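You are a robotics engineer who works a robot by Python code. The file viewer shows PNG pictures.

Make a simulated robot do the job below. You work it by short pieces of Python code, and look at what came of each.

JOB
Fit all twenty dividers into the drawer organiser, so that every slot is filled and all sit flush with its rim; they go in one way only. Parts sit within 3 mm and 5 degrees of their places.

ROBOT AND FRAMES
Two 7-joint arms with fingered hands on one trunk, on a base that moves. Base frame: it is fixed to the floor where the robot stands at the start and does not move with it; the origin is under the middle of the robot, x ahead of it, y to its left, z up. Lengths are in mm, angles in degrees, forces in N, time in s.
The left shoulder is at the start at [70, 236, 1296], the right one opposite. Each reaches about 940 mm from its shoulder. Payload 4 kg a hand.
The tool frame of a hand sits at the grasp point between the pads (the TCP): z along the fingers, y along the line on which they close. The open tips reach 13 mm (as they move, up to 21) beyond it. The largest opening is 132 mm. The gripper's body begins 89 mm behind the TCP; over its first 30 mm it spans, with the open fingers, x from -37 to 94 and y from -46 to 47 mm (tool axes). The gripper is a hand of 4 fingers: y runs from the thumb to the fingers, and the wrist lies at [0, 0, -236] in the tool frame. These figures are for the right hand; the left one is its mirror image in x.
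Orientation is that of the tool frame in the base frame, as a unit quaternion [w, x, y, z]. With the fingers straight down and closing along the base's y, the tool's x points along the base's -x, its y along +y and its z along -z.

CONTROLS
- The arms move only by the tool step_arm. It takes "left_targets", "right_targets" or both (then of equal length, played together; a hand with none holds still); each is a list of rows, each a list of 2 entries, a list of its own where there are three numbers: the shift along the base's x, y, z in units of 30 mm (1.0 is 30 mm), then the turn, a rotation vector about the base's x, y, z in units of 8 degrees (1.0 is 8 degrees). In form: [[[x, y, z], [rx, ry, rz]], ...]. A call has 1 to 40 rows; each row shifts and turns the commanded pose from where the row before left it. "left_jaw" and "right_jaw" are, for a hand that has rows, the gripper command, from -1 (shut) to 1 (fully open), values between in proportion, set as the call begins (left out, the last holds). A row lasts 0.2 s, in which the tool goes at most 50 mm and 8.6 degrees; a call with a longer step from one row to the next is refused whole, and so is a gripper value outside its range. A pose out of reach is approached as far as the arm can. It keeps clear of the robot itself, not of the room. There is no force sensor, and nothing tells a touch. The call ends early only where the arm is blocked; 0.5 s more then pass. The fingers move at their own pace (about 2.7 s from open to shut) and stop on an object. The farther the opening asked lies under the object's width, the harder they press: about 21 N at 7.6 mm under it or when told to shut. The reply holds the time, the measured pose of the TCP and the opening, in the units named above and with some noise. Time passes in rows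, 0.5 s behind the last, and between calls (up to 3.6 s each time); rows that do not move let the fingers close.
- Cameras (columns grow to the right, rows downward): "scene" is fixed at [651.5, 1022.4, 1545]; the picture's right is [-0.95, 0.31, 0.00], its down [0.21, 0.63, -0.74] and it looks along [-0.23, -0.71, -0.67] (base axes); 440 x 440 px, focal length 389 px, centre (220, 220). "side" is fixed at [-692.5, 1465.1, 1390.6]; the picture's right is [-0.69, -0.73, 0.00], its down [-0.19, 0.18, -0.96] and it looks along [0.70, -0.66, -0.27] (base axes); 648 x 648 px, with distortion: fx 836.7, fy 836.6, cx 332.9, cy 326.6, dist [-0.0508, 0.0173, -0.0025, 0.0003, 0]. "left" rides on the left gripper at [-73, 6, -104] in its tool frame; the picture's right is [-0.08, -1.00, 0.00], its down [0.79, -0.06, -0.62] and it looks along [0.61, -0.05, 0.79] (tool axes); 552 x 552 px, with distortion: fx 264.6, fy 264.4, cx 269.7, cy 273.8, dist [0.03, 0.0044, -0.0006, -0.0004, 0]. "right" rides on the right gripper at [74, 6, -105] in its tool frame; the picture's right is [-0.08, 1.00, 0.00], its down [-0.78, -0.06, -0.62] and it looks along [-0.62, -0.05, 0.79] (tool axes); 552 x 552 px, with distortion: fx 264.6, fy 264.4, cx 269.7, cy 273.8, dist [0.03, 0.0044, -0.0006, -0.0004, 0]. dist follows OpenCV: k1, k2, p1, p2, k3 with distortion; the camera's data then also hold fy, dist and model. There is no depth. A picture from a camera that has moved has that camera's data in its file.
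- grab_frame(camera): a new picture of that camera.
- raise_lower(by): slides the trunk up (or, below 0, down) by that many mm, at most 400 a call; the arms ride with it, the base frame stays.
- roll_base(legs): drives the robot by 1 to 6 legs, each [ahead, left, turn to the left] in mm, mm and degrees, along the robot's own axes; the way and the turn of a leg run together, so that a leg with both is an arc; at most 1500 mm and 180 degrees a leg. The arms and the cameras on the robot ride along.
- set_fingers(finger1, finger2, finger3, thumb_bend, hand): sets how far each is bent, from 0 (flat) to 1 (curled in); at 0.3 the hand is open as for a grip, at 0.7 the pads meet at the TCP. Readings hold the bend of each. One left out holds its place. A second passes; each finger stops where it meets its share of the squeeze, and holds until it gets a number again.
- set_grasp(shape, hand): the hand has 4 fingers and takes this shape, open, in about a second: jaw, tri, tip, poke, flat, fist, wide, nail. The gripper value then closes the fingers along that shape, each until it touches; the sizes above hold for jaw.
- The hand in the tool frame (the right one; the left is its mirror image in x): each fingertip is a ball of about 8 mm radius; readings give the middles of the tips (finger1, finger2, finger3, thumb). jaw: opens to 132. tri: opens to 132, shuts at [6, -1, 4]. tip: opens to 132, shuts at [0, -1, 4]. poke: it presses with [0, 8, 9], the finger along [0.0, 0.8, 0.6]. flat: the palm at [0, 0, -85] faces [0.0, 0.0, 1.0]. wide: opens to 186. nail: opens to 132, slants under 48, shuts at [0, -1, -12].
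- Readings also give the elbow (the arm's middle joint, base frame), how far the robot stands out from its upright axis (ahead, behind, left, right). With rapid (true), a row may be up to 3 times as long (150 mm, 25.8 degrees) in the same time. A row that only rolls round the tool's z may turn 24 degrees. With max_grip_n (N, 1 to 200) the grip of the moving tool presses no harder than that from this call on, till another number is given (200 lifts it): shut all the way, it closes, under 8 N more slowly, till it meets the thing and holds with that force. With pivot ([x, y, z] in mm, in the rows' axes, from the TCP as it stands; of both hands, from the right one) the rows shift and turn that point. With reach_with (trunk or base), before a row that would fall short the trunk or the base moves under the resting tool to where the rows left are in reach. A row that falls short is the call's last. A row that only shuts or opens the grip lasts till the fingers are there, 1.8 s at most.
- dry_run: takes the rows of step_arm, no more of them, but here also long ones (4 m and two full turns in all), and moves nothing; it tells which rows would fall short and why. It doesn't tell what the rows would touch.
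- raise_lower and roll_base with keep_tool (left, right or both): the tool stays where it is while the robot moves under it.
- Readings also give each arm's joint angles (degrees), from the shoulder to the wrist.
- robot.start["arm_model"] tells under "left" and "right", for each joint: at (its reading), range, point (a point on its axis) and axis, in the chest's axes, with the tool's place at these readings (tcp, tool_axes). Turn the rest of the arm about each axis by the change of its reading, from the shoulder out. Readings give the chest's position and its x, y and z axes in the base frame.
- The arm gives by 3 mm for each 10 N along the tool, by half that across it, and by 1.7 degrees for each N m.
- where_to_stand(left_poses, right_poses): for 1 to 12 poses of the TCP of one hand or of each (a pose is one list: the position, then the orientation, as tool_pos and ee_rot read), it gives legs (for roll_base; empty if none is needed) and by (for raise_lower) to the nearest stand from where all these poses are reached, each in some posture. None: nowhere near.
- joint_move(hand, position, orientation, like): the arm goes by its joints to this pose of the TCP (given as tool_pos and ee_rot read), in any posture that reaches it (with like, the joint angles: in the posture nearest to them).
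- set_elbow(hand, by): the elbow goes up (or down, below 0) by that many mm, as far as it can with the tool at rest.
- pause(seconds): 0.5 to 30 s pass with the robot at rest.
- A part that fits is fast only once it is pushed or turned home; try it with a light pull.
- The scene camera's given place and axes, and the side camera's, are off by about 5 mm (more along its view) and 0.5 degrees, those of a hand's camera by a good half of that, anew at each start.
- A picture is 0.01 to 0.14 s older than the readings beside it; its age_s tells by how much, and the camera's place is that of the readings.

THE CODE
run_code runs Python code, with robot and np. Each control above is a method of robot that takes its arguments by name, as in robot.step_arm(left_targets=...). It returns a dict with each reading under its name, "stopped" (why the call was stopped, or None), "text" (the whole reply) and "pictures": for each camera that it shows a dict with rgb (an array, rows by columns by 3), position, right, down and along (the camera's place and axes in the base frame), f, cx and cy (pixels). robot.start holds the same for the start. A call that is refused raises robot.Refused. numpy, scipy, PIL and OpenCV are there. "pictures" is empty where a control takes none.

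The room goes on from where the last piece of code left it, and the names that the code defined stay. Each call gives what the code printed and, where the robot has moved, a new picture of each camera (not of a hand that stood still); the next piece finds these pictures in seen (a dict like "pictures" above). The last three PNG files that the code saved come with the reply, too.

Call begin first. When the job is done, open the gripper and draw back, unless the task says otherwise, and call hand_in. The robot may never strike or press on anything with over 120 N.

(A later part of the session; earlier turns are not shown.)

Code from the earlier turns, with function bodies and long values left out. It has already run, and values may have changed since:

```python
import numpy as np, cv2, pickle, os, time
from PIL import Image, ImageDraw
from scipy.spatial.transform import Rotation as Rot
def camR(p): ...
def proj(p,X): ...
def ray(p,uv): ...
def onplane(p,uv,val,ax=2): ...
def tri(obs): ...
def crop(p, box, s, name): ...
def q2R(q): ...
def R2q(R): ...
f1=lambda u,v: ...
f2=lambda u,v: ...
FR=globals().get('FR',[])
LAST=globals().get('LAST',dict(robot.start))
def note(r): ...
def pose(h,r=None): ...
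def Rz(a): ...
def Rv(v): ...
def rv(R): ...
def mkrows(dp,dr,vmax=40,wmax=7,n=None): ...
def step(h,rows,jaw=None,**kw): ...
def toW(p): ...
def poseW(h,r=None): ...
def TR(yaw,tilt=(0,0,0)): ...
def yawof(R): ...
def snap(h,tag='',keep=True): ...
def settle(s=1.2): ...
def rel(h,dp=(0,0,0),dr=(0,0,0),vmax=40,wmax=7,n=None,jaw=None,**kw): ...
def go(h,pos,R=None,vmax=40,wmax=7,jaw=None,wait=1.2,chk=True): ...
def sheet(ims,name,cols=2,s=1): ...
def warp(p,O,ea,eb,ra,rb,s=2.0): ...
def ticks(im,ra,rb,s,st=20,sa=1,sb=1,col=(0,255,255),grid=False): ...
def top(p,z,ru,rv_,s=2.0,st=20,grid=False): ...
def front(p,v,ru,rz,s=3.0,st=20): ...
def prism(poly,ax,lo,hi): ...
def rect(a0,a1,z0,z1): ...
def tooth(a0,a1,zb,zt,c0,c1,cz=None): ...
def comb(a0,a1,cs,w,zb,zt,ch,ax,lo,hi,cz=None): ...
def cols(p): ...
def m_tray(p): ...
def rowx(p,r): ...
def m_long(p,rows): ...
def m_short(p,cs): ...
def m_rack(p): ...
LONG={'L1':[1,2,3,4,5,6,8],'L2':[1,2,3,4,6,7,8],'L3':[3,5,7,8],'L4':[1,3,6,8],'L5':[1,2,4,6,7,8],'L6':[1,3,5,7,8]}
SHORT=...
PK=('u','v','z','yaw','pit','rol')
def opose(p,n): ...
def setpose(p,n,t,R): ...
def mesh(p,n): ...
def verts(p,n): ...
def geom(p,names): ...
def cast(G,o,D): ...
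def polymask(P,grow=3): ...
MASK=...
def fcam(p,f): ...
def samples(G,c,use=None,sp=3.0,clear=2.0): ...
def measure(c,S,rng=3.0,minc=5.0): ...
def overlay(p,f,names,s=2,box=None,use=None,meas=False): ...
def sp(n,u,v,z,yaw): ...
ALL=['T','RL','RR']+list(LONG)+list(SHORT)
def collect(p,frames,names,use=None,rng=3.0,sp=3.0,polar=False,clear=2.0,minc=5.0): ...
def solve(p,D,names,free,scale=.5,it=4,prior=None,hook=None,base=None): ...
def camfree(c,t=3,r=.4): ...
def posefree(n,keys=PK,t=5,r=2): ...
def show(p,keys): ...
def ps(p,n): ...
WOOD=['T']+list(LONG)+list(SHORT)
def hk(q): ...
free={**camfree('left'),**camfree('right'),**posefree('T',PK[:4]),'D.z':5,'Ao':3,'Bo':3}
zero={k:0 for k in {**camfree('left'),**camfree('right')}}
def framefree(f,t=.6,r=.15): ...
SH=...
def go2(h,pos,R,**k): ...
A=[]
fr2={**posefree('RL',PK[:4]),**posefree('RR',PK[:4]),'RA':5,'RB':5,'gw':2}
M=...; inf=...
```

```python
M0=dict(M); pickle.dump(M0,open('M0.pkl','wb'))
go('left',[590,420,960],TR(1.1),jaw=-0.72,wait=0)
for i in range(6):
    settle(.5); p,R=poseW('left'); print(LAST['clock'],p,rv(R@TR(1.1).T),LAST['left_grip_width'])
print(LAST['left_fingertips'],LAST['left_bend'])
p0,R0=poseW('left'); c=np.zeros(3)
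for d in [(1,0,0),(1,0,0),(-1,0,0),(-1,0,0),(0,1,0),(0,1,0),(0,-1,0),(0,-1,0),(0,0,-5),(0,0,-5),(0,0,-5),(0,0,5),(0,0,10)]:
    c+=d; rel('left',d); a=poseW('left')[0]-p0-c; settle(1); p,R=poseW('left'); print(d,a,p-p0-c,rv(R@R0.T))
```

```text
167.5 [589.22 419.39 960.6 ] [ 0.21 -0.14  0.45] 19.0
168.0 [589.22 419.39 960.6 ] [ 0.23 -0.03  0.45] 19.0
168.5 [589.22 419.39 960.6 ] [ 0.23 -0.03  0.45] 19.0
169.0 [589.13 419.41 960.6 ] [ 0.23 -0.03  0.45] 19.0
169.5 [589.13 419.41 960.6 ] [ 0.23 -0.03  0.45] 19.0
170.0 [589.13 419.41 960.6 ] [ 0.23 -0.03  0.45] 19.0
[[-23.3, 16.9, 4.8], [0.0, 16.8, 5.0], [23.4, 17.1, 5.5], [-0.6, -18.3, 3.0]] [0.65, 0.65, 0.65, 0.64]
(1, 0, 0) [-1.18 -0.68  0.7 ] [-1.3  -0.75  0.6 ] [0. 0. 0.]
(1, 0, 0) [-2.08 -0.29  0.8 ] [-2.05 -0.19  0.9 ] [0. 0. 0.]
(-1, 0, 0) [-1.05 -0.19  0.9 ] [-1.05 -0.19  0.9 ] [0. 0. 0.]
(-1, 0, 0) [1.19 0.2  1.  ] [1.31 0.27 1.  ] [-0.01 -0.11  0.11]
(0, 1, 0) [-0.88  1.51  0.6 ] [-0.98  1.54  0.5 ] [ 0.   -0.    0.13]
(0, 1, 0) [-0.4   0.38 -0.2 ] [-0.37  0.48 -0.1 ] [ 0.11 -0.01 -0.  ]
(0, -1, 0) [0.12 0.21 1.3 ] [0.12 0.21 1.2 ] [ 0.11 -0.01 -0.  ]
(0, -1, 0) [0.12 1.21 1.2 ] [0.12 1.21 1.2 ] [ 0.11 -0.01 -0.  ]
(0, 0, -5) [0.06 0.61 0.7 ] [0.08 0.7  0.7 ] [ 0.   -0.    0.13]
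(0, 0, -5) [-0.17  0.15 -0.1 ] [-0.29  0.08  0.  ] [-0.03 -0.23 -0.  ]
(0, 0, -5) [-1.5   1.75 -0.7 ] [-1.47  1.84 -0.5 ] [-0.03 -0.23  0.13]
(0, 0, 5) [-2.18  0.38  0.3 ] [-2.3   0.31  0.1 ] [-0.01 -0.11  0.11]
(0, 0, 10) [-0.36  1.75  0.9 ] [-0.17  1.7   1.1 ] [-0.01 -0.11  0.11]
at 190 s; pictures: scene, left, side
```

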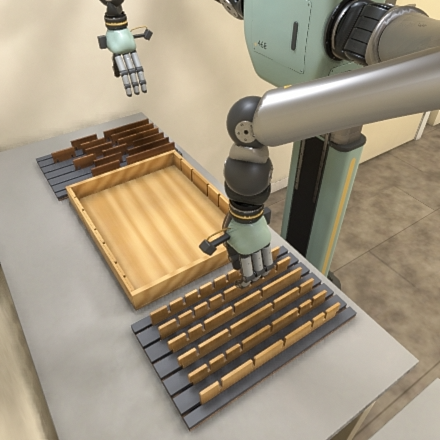

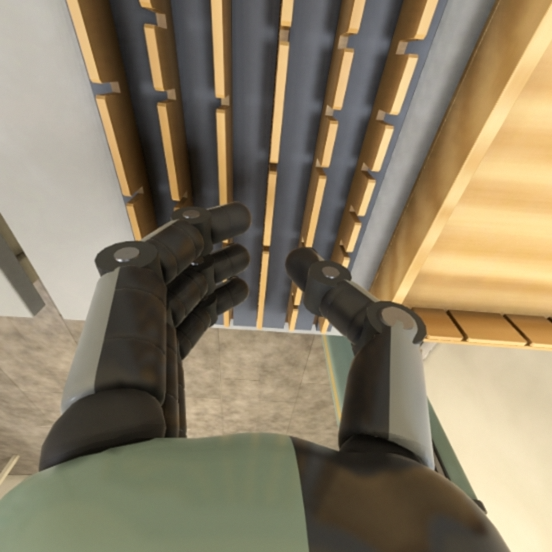

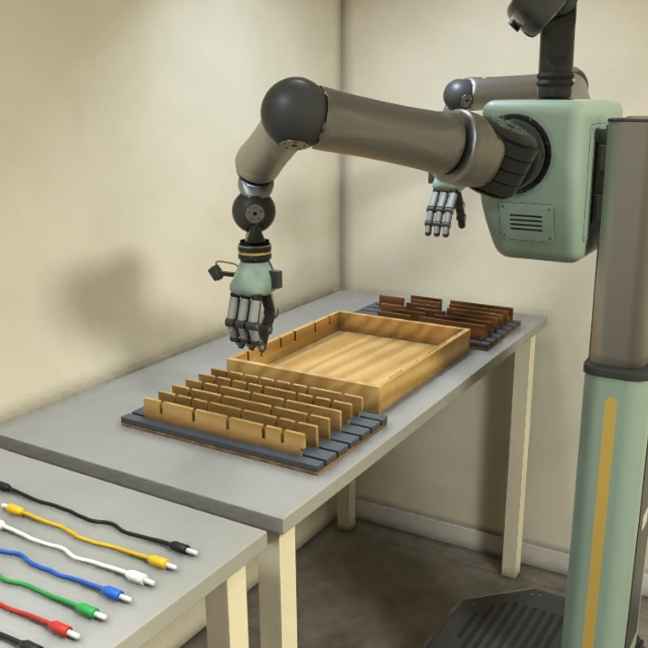

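```python
# nominal mount from the readings
MT={}
for h in('left','right'):
    ts=[];Rs=[]
    for f in FR:
        if f['cam']!=h: continue
        p,R=poseW(h,f['rd']); ts.append(R.T@(f['position']-p)); Rs.append(R.T@camR(f))
    MT[h]=(np.median(ts,0),Rot.from_matrix(Rs).mean().as_matrix()); print(h,MT[h][0],np.std(ts,0)); print(MT[h][1].T)
def toolof(c):
    """tool pose that goes with a corrected camera (from fcam)"""
    h=c['cam']; t,R=MT[h]; t=t+R@np.array([M[h+'.t%d'%i] for i in range(3)]); R=R@Rv([M[h+'.r%d'%i] for i in range(3)])
    Rt=camR(c)@R.T; return c['position']-Rt@t,Rt
def intool(f):
    c=fcam(M,f); p,R=toolof(c); q=dict(c); q['position']=R.T@(c['position']-p)
    for k in('right','down','along'): q[k]=R.T@c[k]
    return q
MASK['left_near']=polymask([[(0,510),(38,470),(60,400),(92,270),(95,250),(140,232),(175,203),(240,198),(254,215),(250,305),(200,335),(186,370),(188,436),(260,432),(338,438),(345,370),(345,340),(305,305),(283,270),(288,248),(310,244),(350,268),(380,298),(425,315),(436,465),(510,552),(0,552)]])
def locate(f,names,use=None,free=None,sched=((4,1.),(2,.4)),sp=4):
    global M
    fre={**framefree(f,3,.5),**(free or {})}; z={k:0 for k in framefree(f)}
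    for rng,sc in sched:
        D=collect(M,[f],names,use=use,rng=rng,sp=sp)
        M,inf=solve(M,D,names,fre,sc,3,base=z)
    return inf
def vpose(f): return toolof(fcam(M,f))
c=np.zeros(3); first=None
for d in [(0,0,0),(1,0,0),(1,0,0),(-1,0,0),(-1,0,0),(0,1,0),(0,1,0),(0,-1,0),(0,-1,0),(0,0,-5),(0,0,-5),(0,0,-5),(0,0,5),(0,0,10)]:
    c+=d; rel('left',d); settle(.5); f=snap('left','test'); f['mask']=MASK['left_near']; inf=locate(f,ALL[:2]+list(LONG),use=['T']+list(LONG))
    pv,Rv_=vpose(f); p,R=poseW('left')
    if first is None: first=(pv,Rv_)
    print(d,'read',p-first[0]-c,'vis',pv-first[0]-c,rv(Rv_@first[1].T),round(inf['med'],2))
q=intool(f); print(q['position'])
for n,uv,x in [('f1 knuckle',(191,214),-31),('f1 mid',(125,254),-33),('thumb kn',(331,273),-8),('thumb mid',(400,317),-10)]: print(n,onplane(q,uv,x,0))
im=warp(q,[-23,0,0],[0,1,0],[0,0,1],(-70,70),(-70,25),6); im2=warp(q,[0,0,0],[0,1,0],[0,0,1],(-70,70),(-70,25),6)
sheet([ticks(i,(-70,70),(-70,25),6,10,grid=True) for i in(im,im2)],'a.png')
```

```text
left [ -73.12    5.59 -103.58] [0.93 1.14 0.97]
[[-0.08 -1.    0.  ]
 [ 0.78 -0.06 -0.62]
 [ 0.61 -0.05  0.79]]
right [  74.29    5.84 -104.12] [0.57 0.67 0.93]
[[-0.08  1.    0.  ]
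 [-0.79 -0.06 -0.62]
 [-0.61 -0.05  0.79]]
(0, 0, 0) read [0.12 0.72 1.16] vis [0. 0. 0.] [0. 0. 0.] 0.1
(1, 0, 0) read [0.43 0.58 0.96] vis [-0.06 -0.04  0.21] [-0.   -0.01  0.  ] 0.1
(1, 0, 0) read [-0.57  0.58  0.96] vis [-1.   -0.03  0.22] [-0.   -0.01  0.  ] 0.09
(-1, 0, 0) read [-0.94 -0.29 -1.74] vis [-0.42 -0.37 -0.55] [-0.01 -0.03  0.01] 0.11
(-1, 0, 0) read [-0.38 -0.38  0.46] vis [-0.96 -0.58 -0.1 ] [-0.01 -0.04  0.01] 0.09
(0, 1, 0) read [-1.55 -0.34  0.36] vis [-1.52 -0.56  0.12] [ 0.   -0.02  0.01] 0.09
(0, 1, 0) read [-1.19  0.01  0.46] vis [-0.91 -0.47 -0.43] [-0.   -0.03  0.02] 0.1
(0, -1, 0) read [-1.31  0.94  0.36] vis [-1.06  0.45 -0.45] [-0.01 -0.02  0.01] 0.11
(0, -1, 0) read [0.22 0.7  0.06] vis [-0.78  0.23  0.09] [ 0.   -0.01  0.01] 0.1
(0, 0, -5) read [-1.95 -0.07  0.16] vis [-1.13 -0.07  0.37] [-0.   -0.03  0.01] 0.1
(0, 0, -5) read [-1.34 -0.85  1.36] vis [-1.13 -0.25  0.99] [0.03 0.01 0.  ] 0.11
(0, 0, -5) read [-1.31  0.38  1.56] vis [-1.07 -0.36  0.71] [ 0.04  0.04 -0.01] 0.11
(0, 0, 5) read [-2.15  1.13  0.16] vis [-1.31 -0.27  0.29] [0.03 0.01 0.01] 0.11
(0, 0, 10) read [-1.71 -0.34  0.66] vis [-0.56  0.16  0.33] [-0.   -0.02  0.  ] 0.1
[ -81.25    3.92 -108.69]
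f1 knuckle [-31.    32.98  -8.41]
f1 mid [-33.    44.4  -42.04]
thumb kn [ -8.   -29.51 -11.84]
thumb mid [-10.   -50.41 -39.26]
at 204 s; pictures: scene, side, a.png
```

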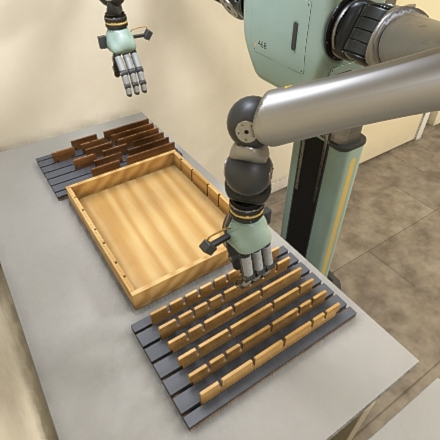

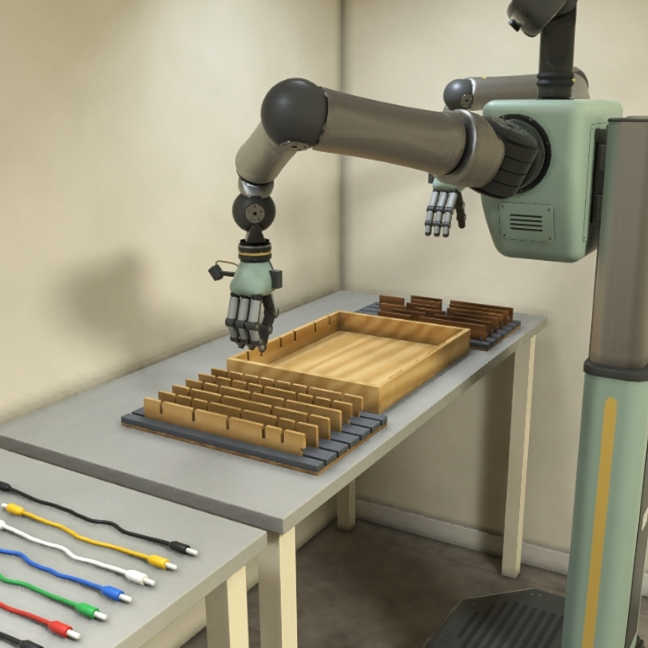

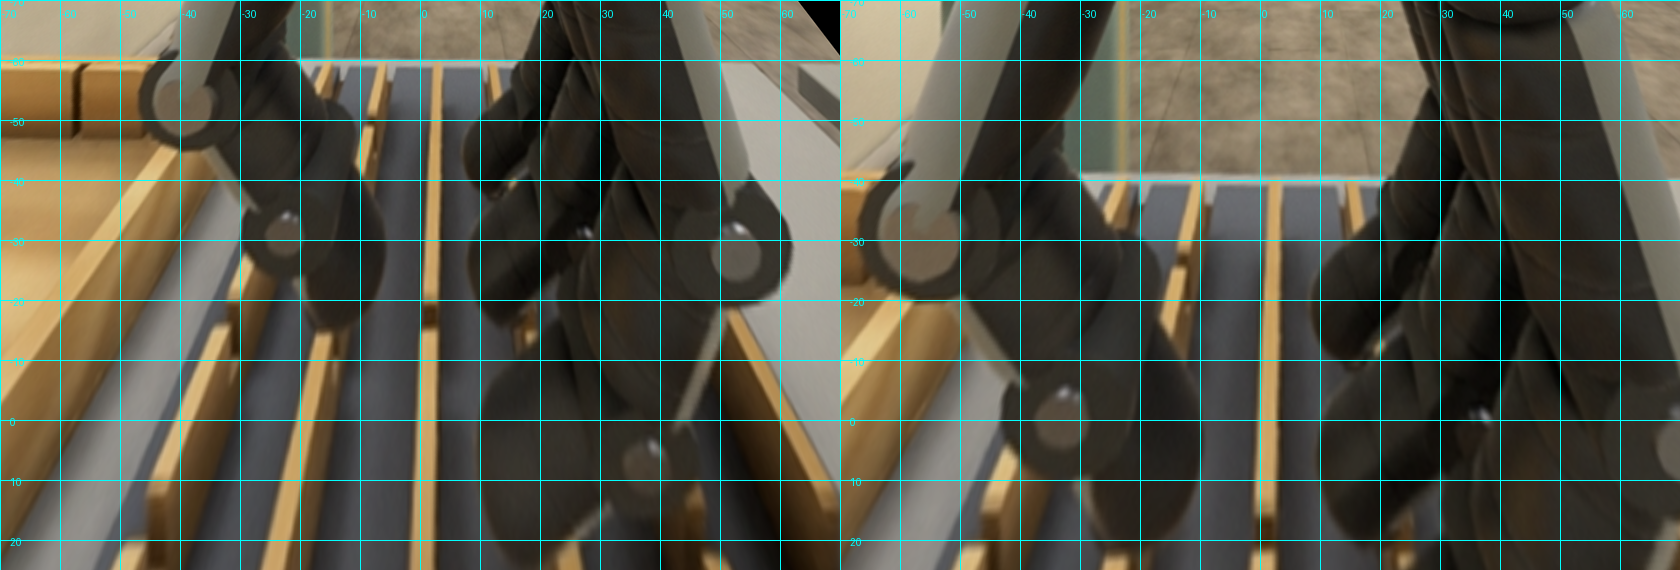

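```python
lib7 = r'''
def near(f,names=None,maxd=1e9):
    return [n for n in (names or ALL) if n!=HELD.get('n')]
HELD=globals().get('HELD',{})
def hmask(h): return MASK[h+'_open'] if LAST[h+'_grip_width']>100 else MASK[h+'_near']
def look(h,use=None,tag='',sched=((4,1.),(2,.4))):
    f=snap(h,tag); f['mask']=hmask(h)
    inf=locate(f,ALL,use=use or [n for n in WOOD if n!=HELD.get('n')],sched=sched); f['inf']=inf
    return f
def servo(h,pos,R,tol=.6,n=4,use=None,vmax=10):
    for i in range(n+1):
        f=look(h,use); p,Rt=vpose(f); d=np.asarray(pos)-p; dr=rv(R@Rt.T)
        print(' servo',d,dr,'fit',f['inf']['n'],round(f['inf']['med'],2))
        if f['inf']['med']>.35: raise RuntimeError('bad fit')
        if i==n or (np.abs(d).max()<tol and np.abs(dr).max()<.15): break
        rel(h,d,dr,vmax=vmax); settle(.5)
    return f
def grip_pose(n,xg,flip,depth=3.):
    t,R=opose(M,n); Rt=TR(M[n+'.yaw']%180+(180 if flip else 0))
    return t+R@np.array([xg,0,0])-np.array([0,0,depth])+Rt[:,1]*0.7,Rt
'''
open('lib7.py','w').write(lib7); exec(lib7)
M.update(L=175,t=6.05,ts=5.95,Ai=170,As=176,w=6.8,nw=6.9,sw=6.9,pitch=38,H=50,hs=25,ch=1.2,cz=1.5,gd=12,c1=174,c2=124,c3=46,c4=-14,c5=-106,c6=-174)
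gp,gR=grip_pose('L3',-12,False); print(gp)
go('left',gp+[0,0,35],gR,jaw=-0.81)
f=servo('left',gp+[0,0,22],gR)
print(LAST['left_grip_width'],LAST['left_fingertips'])
overlay(M,f,ALL,2).save('a.png')
```

```text
[576.81 419.15 851.24]
 servo [  0.03   1.24 -13.7 ] [-0.31 -0.13  0.51] fit 985 0.13
 servo [-1.36 -0.92 -0.5 ] [-0.04  0.23  0.02] fit 1016 0.14
 servo [-0.45 -0.19  0.69] [ 0.38 -0.09  0.01] fit 1017 0.15
 servo [1.2  0.11 0.44] [-0.05  0.15  0.02] fit 915 0.16
 servo [-1.26  0.11  0.18] [-0.04  0.11  0.02] fit 1015 0.14
11.7 [[-22.6, 14.5, 4.8], [-0.7, 13.5, 4.3], [22.2, 13.8, 5.0], [-0.8, -15.8, 4.0]]
at 211 s; pictures: scene, left, side, a.png
```

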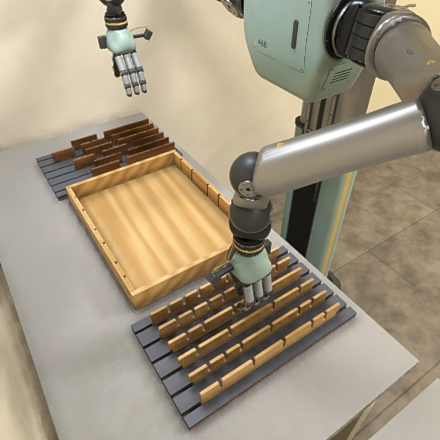

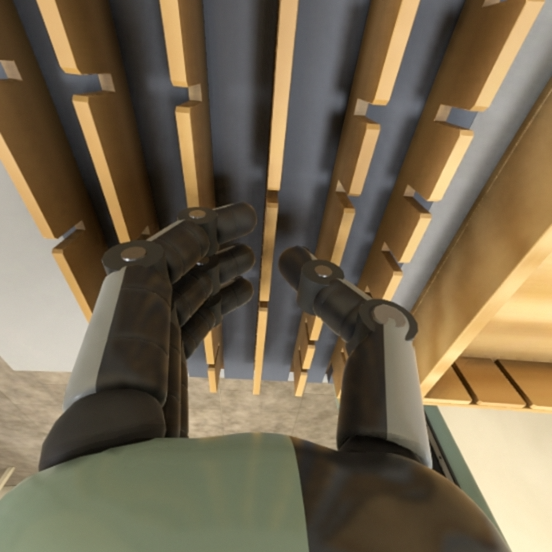

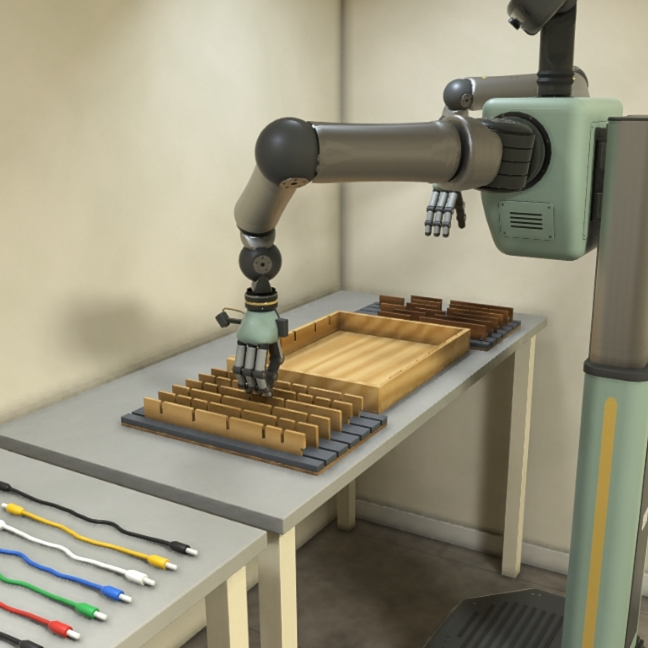

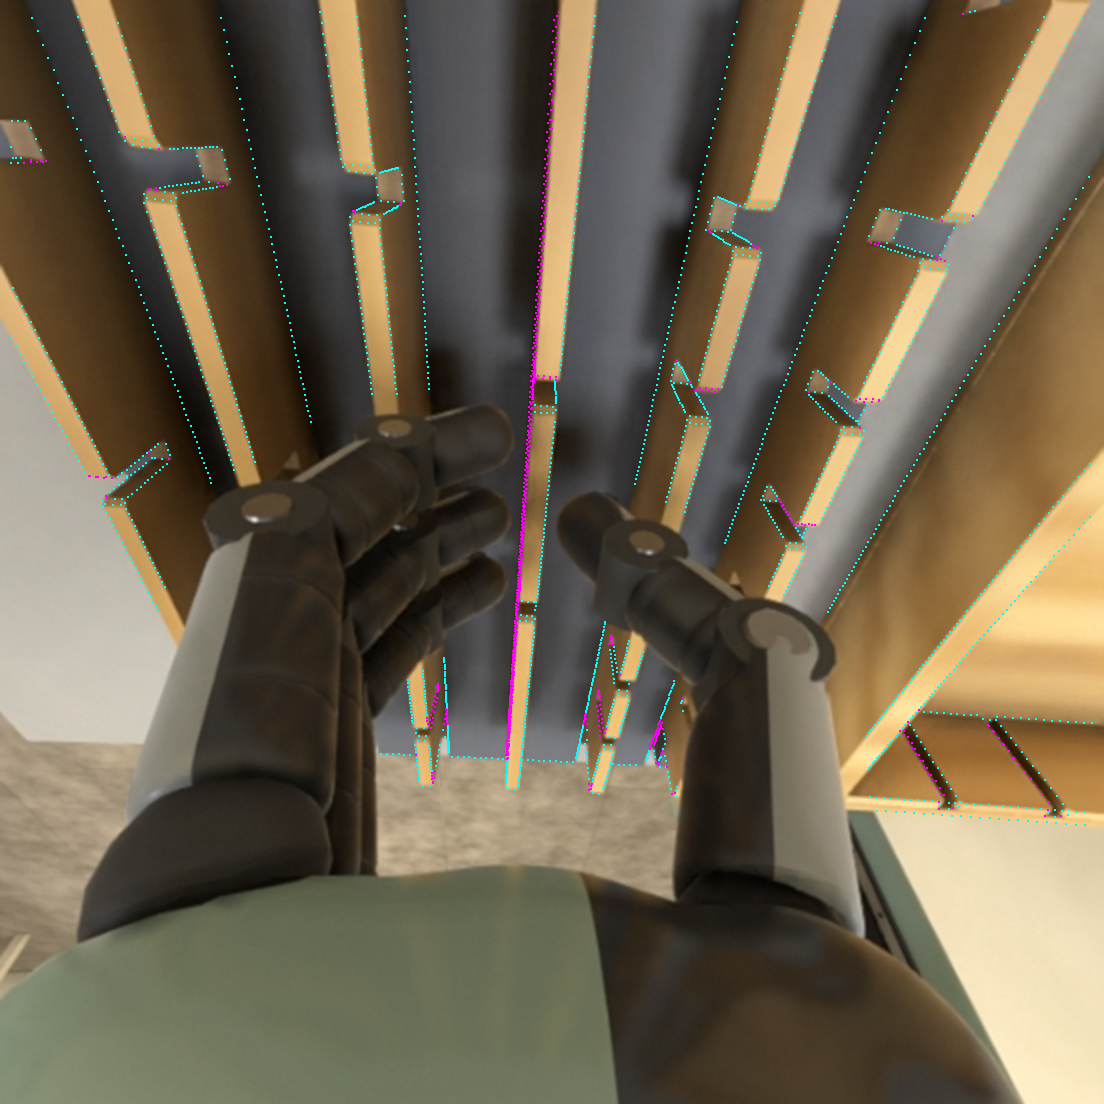

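```python
for f in FR[-19:]:
    p,R=vpose(f); pr,Rr=toolof(fcam({k:v for k,v in M.items() if k[0]!='f'},f))
    print(f['id'],p,rv(R@gR.T),'| read-vis',pr-p,rv(Rr@R.T),f['rd']['left_joint angles'],f['rd']['chest position'])
```

```text
42 [588.84 420.39 960.54] [ 0.16 -0.17  0.47] | read-vis [ 1.22  0.09 -0.07] [-0.07  0.06 -0.01] [116.2, 58.2, -129.0, 112.4, -69.9, 6.0, -128.1] [100.5, 100.0, 1295.8]
43 [589.78 420.35 960.75] [ 0.16 -0.19  0.48] | read-vis [ 0.35  0.63 -0.24] [ 0.04 -0.04 -0.06] [116.2, 58.1, -129.0, 112.2, -69.9, 6.1, -128.1] [100.5, 100.0, 1295.8]
44 [589.84 420.36 960.77] [ 0.16 -0.18  0.48] | read-vis [ 0.29  0.62 -0.26] [ 0.04 -0.05 -0.05] [116.2, 58.1, -129.0, 112.2, -69.9, 6.1, -128.1] [100.5, 100.0, 1295.8]
45 [589.42 420.02 960.  ] [ 0.15 -0.2   0.48] | read-vis [-0.1  -0.93  0.21] [0.05 0.04 0.02] [116.1, 58.1, -129.0, 112.2, -69.8, 6.0, -128.1] [100.5, 100.0, 1295.8]
46 [587.88 419.81 960.44] [ 0.15 -0.21  0.48] | read-vis [ 0.27  0.51 -0.77] [0.05 0.03 0.04] [116.2, 58.3, -128.9, 112.6, -70.0, 5.9, -127.9] [100.5, 100.0, 1295.8]
47 [587.31 420.83 960.66] [ 0.16 -0.19  0.48] | read-vis [-0.53 -0.24  0.09] [-0.02  0.16 -0.11] [116.3, 58.5, -129.0, 112.6, -70.0, 5.9, -128.0] [100.6, 100.0, 1295.8]
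48 [587.93 421.92 960.12] [ 0.16 -0.2   0.49] | read-vis [ 0.3  -0.57  0.71] [-0.03 -0.03  0.02] [116.2, 58.5, -129.0, 112.4, -70.0, 5.9, -128.3] [100.6, 100.1, 1295.8]
49 [587.78 421.84 960.1 ] [ 0.15 -0.19  0.48] | read-vis [ 0.31 -0.57  0.73] [-0.03 -0.02  0.02] [116.2, 58.5, -129.0, 112.4, -70.0, 5.9, -128.3] [100.5, 100.0, 1295.8]
50 [588.06 420.62 960.64] [ 0.16 -0.18  0.48] | read-vis [ 0.52 -0.42 -0.39] [0.09 0.07 0.02] [116.2, 58.4, -128.9, 112.5, -70.0, 6.0, -128.1] [100.6, 100.0, 1295.8]
51 [587.71 420.32 955.91] [ 0.16 -0.2   0.48] | read-vis [ 0.62 -0.57 -0.18] [ 0.06 -0.    0.01] [115.6, 58.3, -129.0, 112.4, -69.5, 5.5, -128.1] [100.5, 100.0, 1295.8]
52 [587.71 420.14 951.53] [ 0.19 -0.16  0.48] | read-vis [-0.89  0.01  0.3 ] [0.04 0.11 0.05] [115.0, 58.2, -129.1, 112.2, -69.0, 5.1, -128.1] [100.5, 100.0, 1295.8]
53 [587.77 420.03 946.25] [ 0.2  -0.13  0.46] | read-vis [ 1.17 -0.71 -0.74] [ 0.01 -0.01  0.03] [114.2, 58.1, -129.2, 112.0, -68.5, 4.6, -128.2] [100.6, 100.1, 1295.8]
54 [587.53 420.13 950.83] [ 0.19 -0.16  0.48] | read-vis [0.08 0.77 0.01] [-0.04  0.03  0.02] [114.8, 58.3, -129.0, 112.2, -69.1, 5.0, -128.1] [100.5, 100.0, 1295.8]
55 [588.28 420.55 960.87] [ 0.16 -0.19  0.48] | read-vis [ 0.71  0.83 -0.22] [-0.04  0.06  0.04] [115.9, 58.5, -128.4, 112.4, -70.3, 5.9, -128.1] [100.5, 100.0, 1295.8]
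56 [576.77 417.91 886.93] [ 0.31  0.13 -0.51] | read-vis [-0.56  1.36 -0.61] [0.02 0.06 0.  ] [100.8, 59.0, -123.3, 109.7, -65.7, -2.9, -131.2] [99.1, 100.4, 1300.5]
57 [578.17 420.06 873.74] [ 0.04 -0.23 -0.02] | read-vis [-0.07 -0.93  0.  ] [-0.04 -0.07  0.09] [99.0, 59.0, -123.6, 108.5, -63.8, -3.8, -131.8] [99.1, 100.5, 1300.5]
58 [577.26 419.34 872.54] [-0.38  0.09 -0.01] | read-vis [-0.72 -0.84 -0.05] [-0.09 -0.    0.09] [98.8, 59.0, -123.5, 108.3, -63.6, -3.3, -132.1] [99.1, 100.5, 1300.5]
59 [575.6  419.04 872.8 ] [ 0.05 -0.15 -0.02] | read-vis [-0.7   0.48 -0.23] [ 0.06  0.12 -0.06] [98.9, 58.9, -123.5, 108.6, -63.8, -3.9, -131.7] [99.1, 100.4, 1300.5]
60 [578.07 419.04 873.06] [ 0.04 -0.11 -0.02] | read-vis [ 0.05  0.81 -0.24] [ 0.01  0.04 -0.  ] [98.9, 58.8, -123.5, 108.5, -63.8, -3.8, -131.7] [99.1, 100.4, 1300.5]
at 211 s; pictures: none, as the robot has not moved
```

```python
rel('left',(-0.6,0,-22),vmax=4); settle(.8)
f=look('left'); p,R=vpose(f); print(p-gp,rv(R@gR.T),f['inf']['med'],LAST['left_fingertips'])
crop(f,(120,120,420,420),3,'a.png')
```

```text
[ 0.32  0.13 -0.78] [0.32 0.39 0.04] 0.18666790041939635 [[-22.6, 14.5, 4.8], [-0.7, 13.5, 4.3], [22.2, 13.8, 5.0], [-0.8, -15.8, 4.0]]
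at 214 s; pictures: scene, left, side, a.png
```

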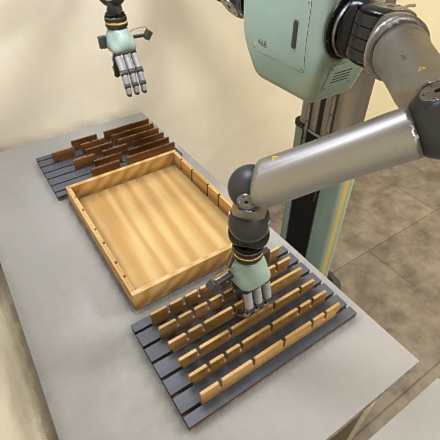

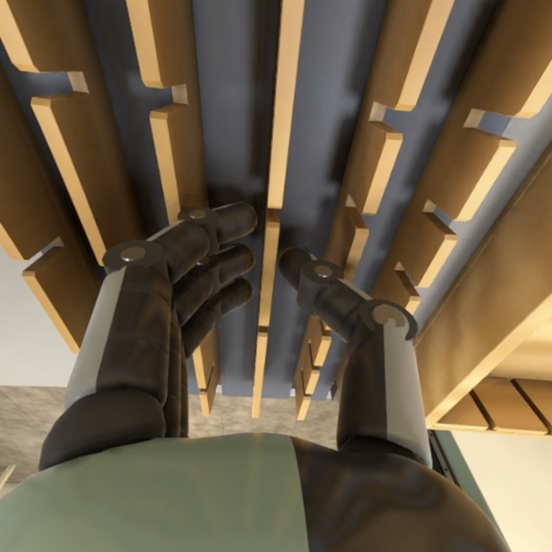

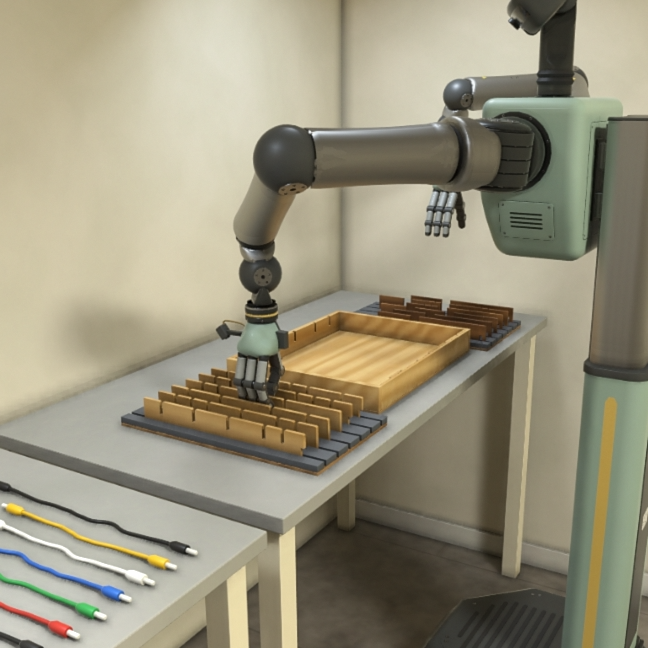

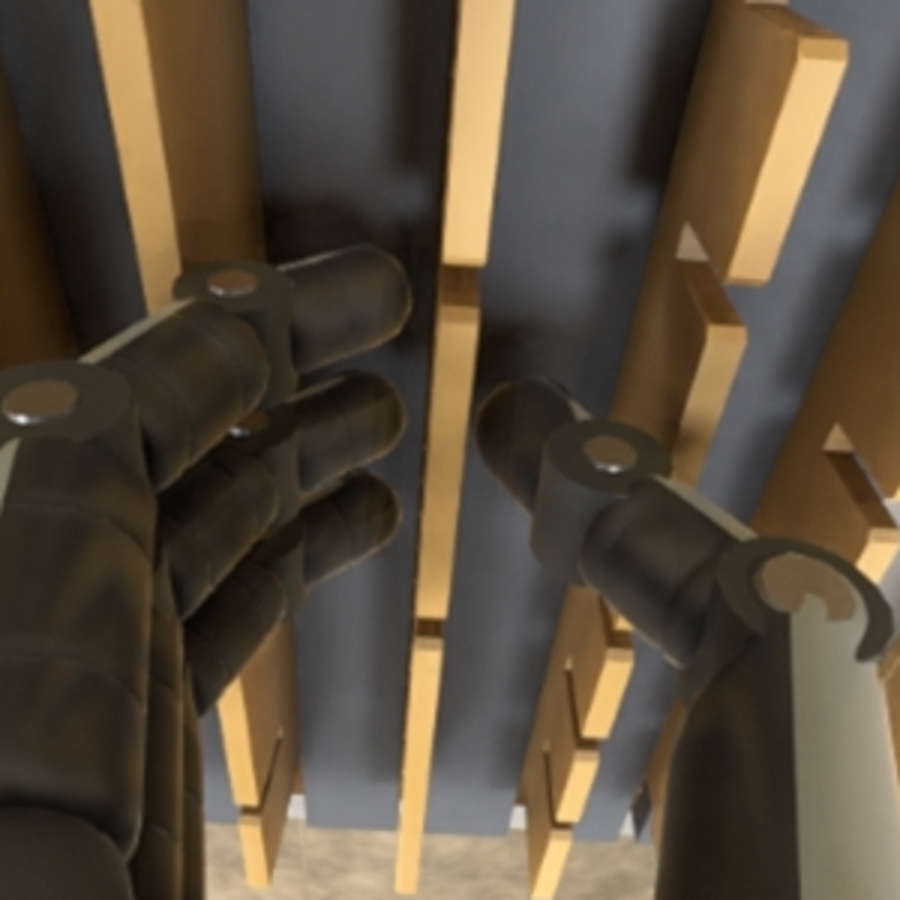

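```python
rel('left',(-0.5,-1.0,0)); 
r=step('left',mkrows([0,0,0],[0,0,0],n=6),jaw=-1,max_grip_n=14); settle(.8)
print(r['text'][:420])
f=look('left'); p,R=vpose(f); print(p-gp,rv(R@gR.T),f['inf']['med'],LAST['left_fingertips'])
crop(f,(120,120,420,420),3,'a.png')
```

```text
clock: 215.9
left_tool_pos: [447.2, 554.8, 848.4]
left_ee_rot: [-0.004, -0.142, 0.99, 0.002]
left_grip_width: 2.2
left_shape: jaw
left_bend: [0.7, 0.7, 0.7, 0.69]
left_fingertips: [[-23.3, 7.4, 4.8], [0.1, 9.1, 4.6], [22.8, 9.0, 5.4], [-0.1, -10.1, 3.2]]
left_joint angles: [95.8, 57.3, -124.0, 106.3, -61.5, -4.9, -132.3]
left_elbow: [229.7, 670.0, 1304.7]
right_tool_pos: [575.3, -135.5, 1080.5]
right_ee_rot: [-0.004,
[-0.37 -0.41 -1.49] [0.35 0.4  0.05] 0.23276990695709826 [[-23.3, 7.4, 4.8], [0.1, 9.1, 4.6], [22.8, 9.0, 5.4], [-0.1, -10.1, 3.2]]
at 217 s; pictures: scene, left, side, a.png
```

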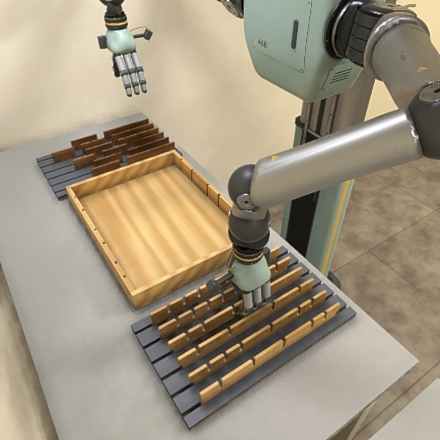

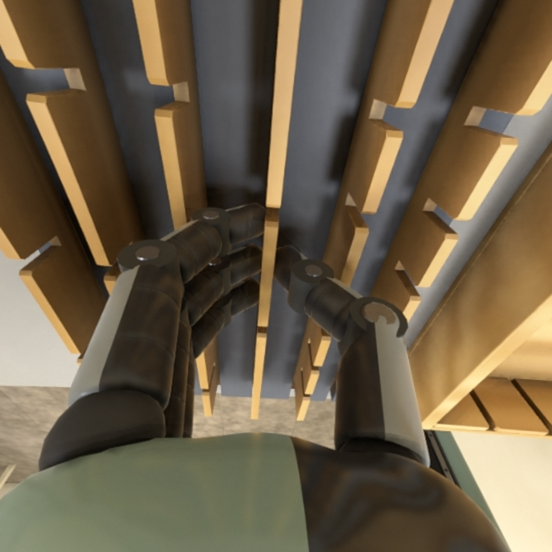

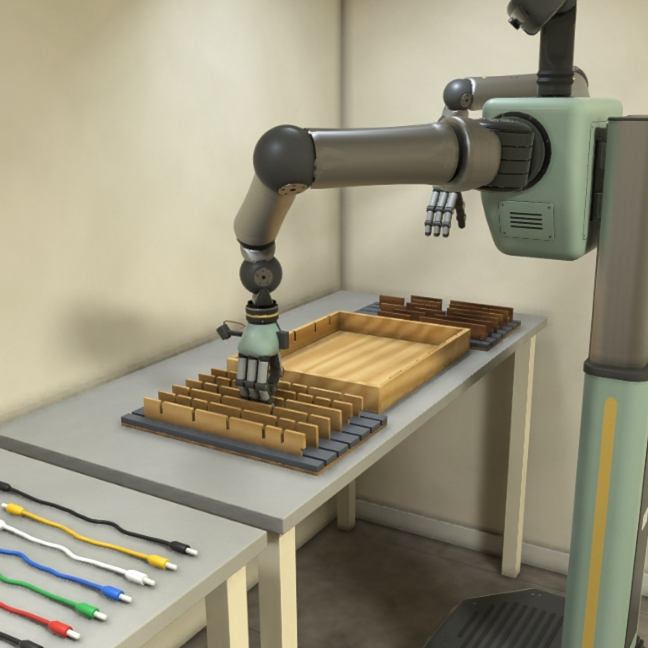

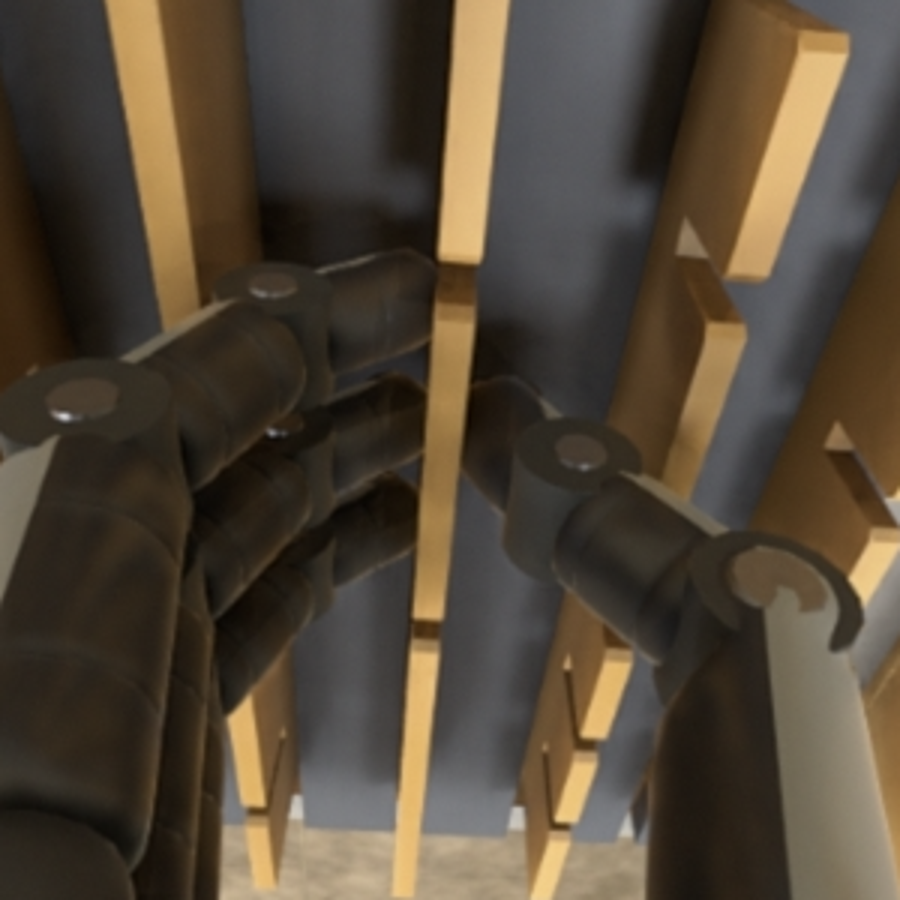

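```python
MASK['left_near']=polymask([[(0,510),(38,470),(60,400),(92,270),(95,250),(140,232),(175,203),(240,198),(264,205),(260,300),(240,322),(200,358),(193,436),(260,432),(332,438),(335,355),(320,330),(288,305),(276,280),(277,246),(310,244),(350,268),(380,298),(425,315),(436,465),(510,552),(0,552)]],1)
lib8 = r'''
def rpose(f): return toolof(fcam({k:v for k,v in M.items() if k[0]!='f'},f))
def hold(h,n,f):
    p,R=vpose(f); t,Rn=opose(M,n); HELD.clear(); HELD.update(h=h,n=n,t=R.T@(t-p),R=R.T@Rn)
def put_held(p,R): setpose(M,HELD['n'],p+R@HELD['t'],R@HELD['R'])
def inhand():
    Rn=HELD['R']; s=np.sign(Rn[0,0]); return np.r_[HELD['t'],rv(Rn@np.diag([s,-s,-1.]).T)]
def see(other=None,sched=((4,1.),(2.5,.5),(2,.35)),quiet=False,sig=(2,1.5),use=None):
    """locate the holding hand's camera (and the other's) and the held part"""
    global M
    h,n=HELD['h'],HELD['n']; f=snap(h,'held '+n); f['mask']=hmask(h); put_held(*rpose(f))
    st=use or [k for k in WOOD if k!=n]; inf=locate(f,ALL,use=st); put_held(*vpose(f)); fs=[f]
    if other:
        g=snap(other,'watch '+n); g['mask']=hmask(other)|handmask(g,f); i2=locate(g,ALL,use=st); fs.append(g)
    fre=posefree(n,PK,*sig); base={k:M[k] for k in fre}
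    for rng,sc in sched:
        D=collect(M,fs,ALL,use=[n],rng=rng,sp=2.5,clear=1.5)
        M,i3=solve(M,D,ALL,fre,sc,3,base=base)
    hold(h,n,f); f['piece']=opose(M,n)
    if not quiet: print(' see: cam %d/%.2f'%(inf['n'],inf['med']),('other %d/%.2f'%(i2['n'],i2['med']) if other else ''),'part %d/%.2f'%(i3['n'],i3['med']),'inhand',inhand(),'sd',np.array(list(i3['sd'].values())))
    return fs
def handmask(g,f):
    """where the hand that took f stands in picture g"""
    p,R=vpose(f); c=fcam(M,g); s=1 if f['cam']=='right' else -1; m=np.zeros(g['rgb'].shape[:2],np.uint8)
    def box(x0,x1,y0,y1,z0,z1): return [(x,y,z) for x in(x0,x1) for y in(y0,y1) for z in(z0,z1)]
    for pts in [box(-33,33,2,24,-4,15)+box(-34,34,22,52,-50,-30),box(-11,11,-24,-3,-4,15)+box(-12,12,-58,-28,-50,-30),box(-35,35,22,56,-95,-35),box(-14,14,-60,-22,-95,-35),box(-45,45,-50,50,-260,-82),box(s*45,s*100,-25,35,-140,-85)]:
        X=np.array(pts,float)@R.T+p; z=(X-c['position'])@c['along']
        if (z<10).all(): continue
        X=X+np.maximum(0,10-z)[:,None]*c['along']; q=dict(c); q['dist']=None
        uv=np.clip(proj(q,X),-5000,5000); cv2.fillConvexPoly(m,cv2.convexHull(uv.astype(np.int32)),1)
    return cv2.dilate(m,np.ones((7,7),np.uint8))>0
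'''
open('lib8.py','w').write(lib8); exec(lib8)
hold('left','L3',f); print(inhand())
fs=see()
rel('left',(0,0,8),vmax=2); settle(.5); fs=see(); ps(M,'L3')
rel('left',(0,0,16),vmax=4); settle(.5); fs=see(); ps(M,'L3'); print(LAST['left_fingertips'],LAST['left_grip_width'])
overlay(M,fs[0],ALL,2).save('a.png')
```

```text
[-12.35  -0.28  -4.58   0.44  -0.4    0.05]
 see: cam 899/0.24  part 212/0.08 inhand [-12.32  -0.16  -4.68   0.33  -0.24   0.05] sd [0.63 0.07 0.94 0.04 0.33 0.98]
 see: cam 892/0.19  part 463/0.11 inhand [-13.04  -0.19  -5.81   0.56  -0.35   0.02] sd [0.46 0.05 0.7  0.03 0.25 0.1 ]
L3 [589.27 418.19 863.88   1.07   0.06  -0.21]
 see: cam 884/0.17  part 225/0.08 inhand [-12.93   0.33  -5.49   0.75  -0.21   0.06] sd [0.74 0.09 1.16 0.04 0.4  1.22]
L3 [589.44 418.78 880.66   1.04   0.16  -0.45]
[[-23.2, 9.0, 5.0], [0.1, 9.1, 4.6], [22.8, 9.0, 5.4], [-0.1, -10.1, 3.2]] 2.1
at 220 s; pictures: scene, left, side, a.png
```

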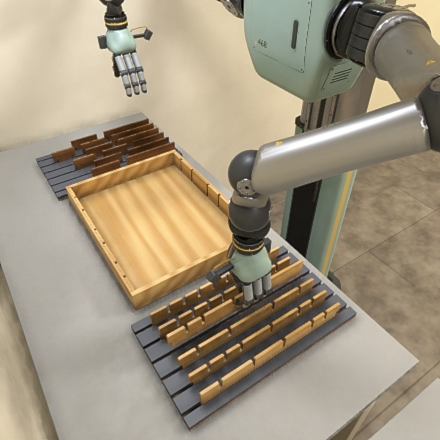

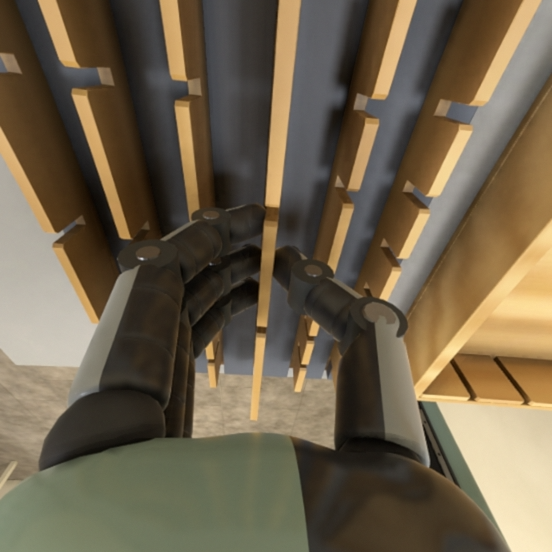

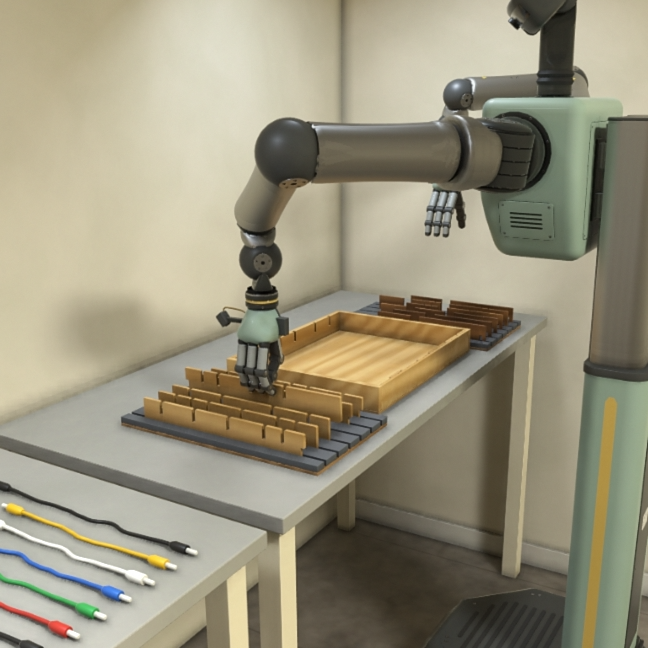

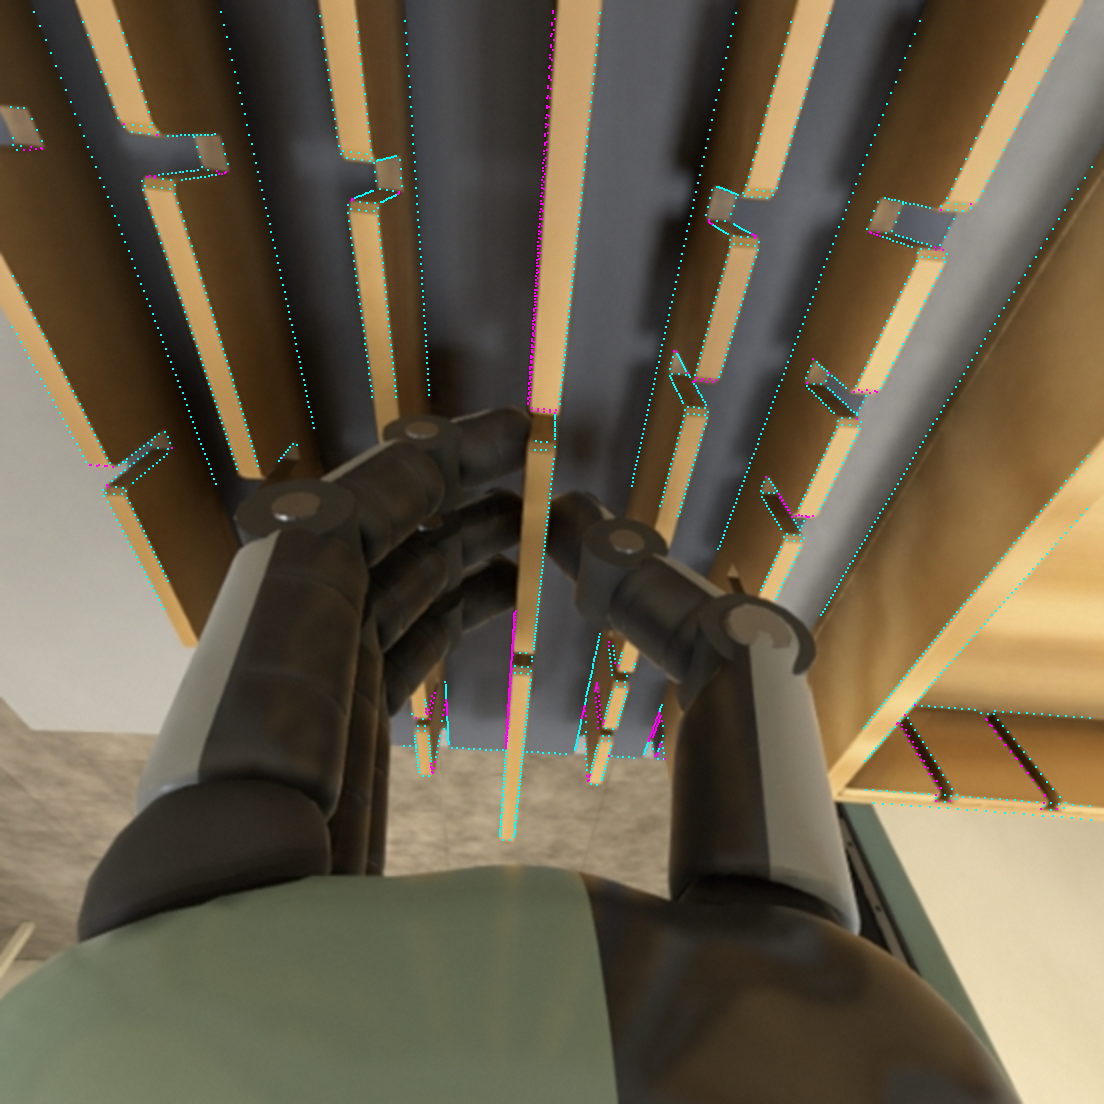

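```python
lib9 = r'''
PLACE={'L3':1,'L6':2,'L1':3,'L5':4,'L2':5,'L4':6}
def target(n,dz=0.,da=0.,db=0.):
    t,R=opose(M,'T')
    if n in LONG: return t+R@np.array([da,M['c%d'%PLACE[n]]+db,dz]),R
    row,flip=PLACE[n]; c=[M['c%d'%i] for i in SHORT[n]]
    return t+R@np.array([rowx(M,row)+da,(max(c)+min(c))/2+db,dz]),R@Rz(90+180*flip)
def tool_for(t,R):
    Rt=R@HELD['R'].T; return t-Rt@HELD['t'],Rt
def half(n): return M['L'] if n in LONG else (M['c%d'%min(SHORT[n])]-M['c%d'%max(SHORT[n])])/2
def report(n,pr=True):
    """offsets from the final place, in the part's own axes (x along, y across, z up): both ends, bottom and top"""
    t,R=opose(M,n); t0,R0=target(n); L=half(n)
    P=np.array([[-L,0,-50],[L,0,-50],[-L,0,0],[L,0,0]],float); E=(P@R.T+t-t0)@R0-P
    if pr: print('  %s bottom -end %s +end %s | top -end %s +end %s'%(n,*[np.round(e,1) for e in E]))
    return E
def aim(f,n,dz,da=0.,db=0.,gain=1.,vmax=5,rot=True,wait=.6):
    p,R=vpose(f); pt,Rt=tool_for(*target(n,dz,da,db)); d=pt-p; dr=rv(Rt@R.T); d[:2]*=gain
    r=rel(HELD['h'],d,dr*gain*rot,vmax=vmax); settle(wait); return d,dr
'''
open('lib9.py','w').write(lib9); exec(lib9)
rel('left',(0,0,55),vmax=15)
pt,Rt=tool_for(*target('L3',75)); print(pt)
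go('left',pt,Rt,vmax=25)
note(robot.set_grasp(shape='wide',hand='right'))
go('right',[590,20,970],TR(91,(12,0,0)))
g=snap('right'); print(LAST['right_joint angles'])
```

```text
[584.68 212.27 923.58]
[111.7, 25.8, -121.7, 113.7, -49.7, 10.1, -4.1]
at 231 s; pictures: scene, right, left, side
```

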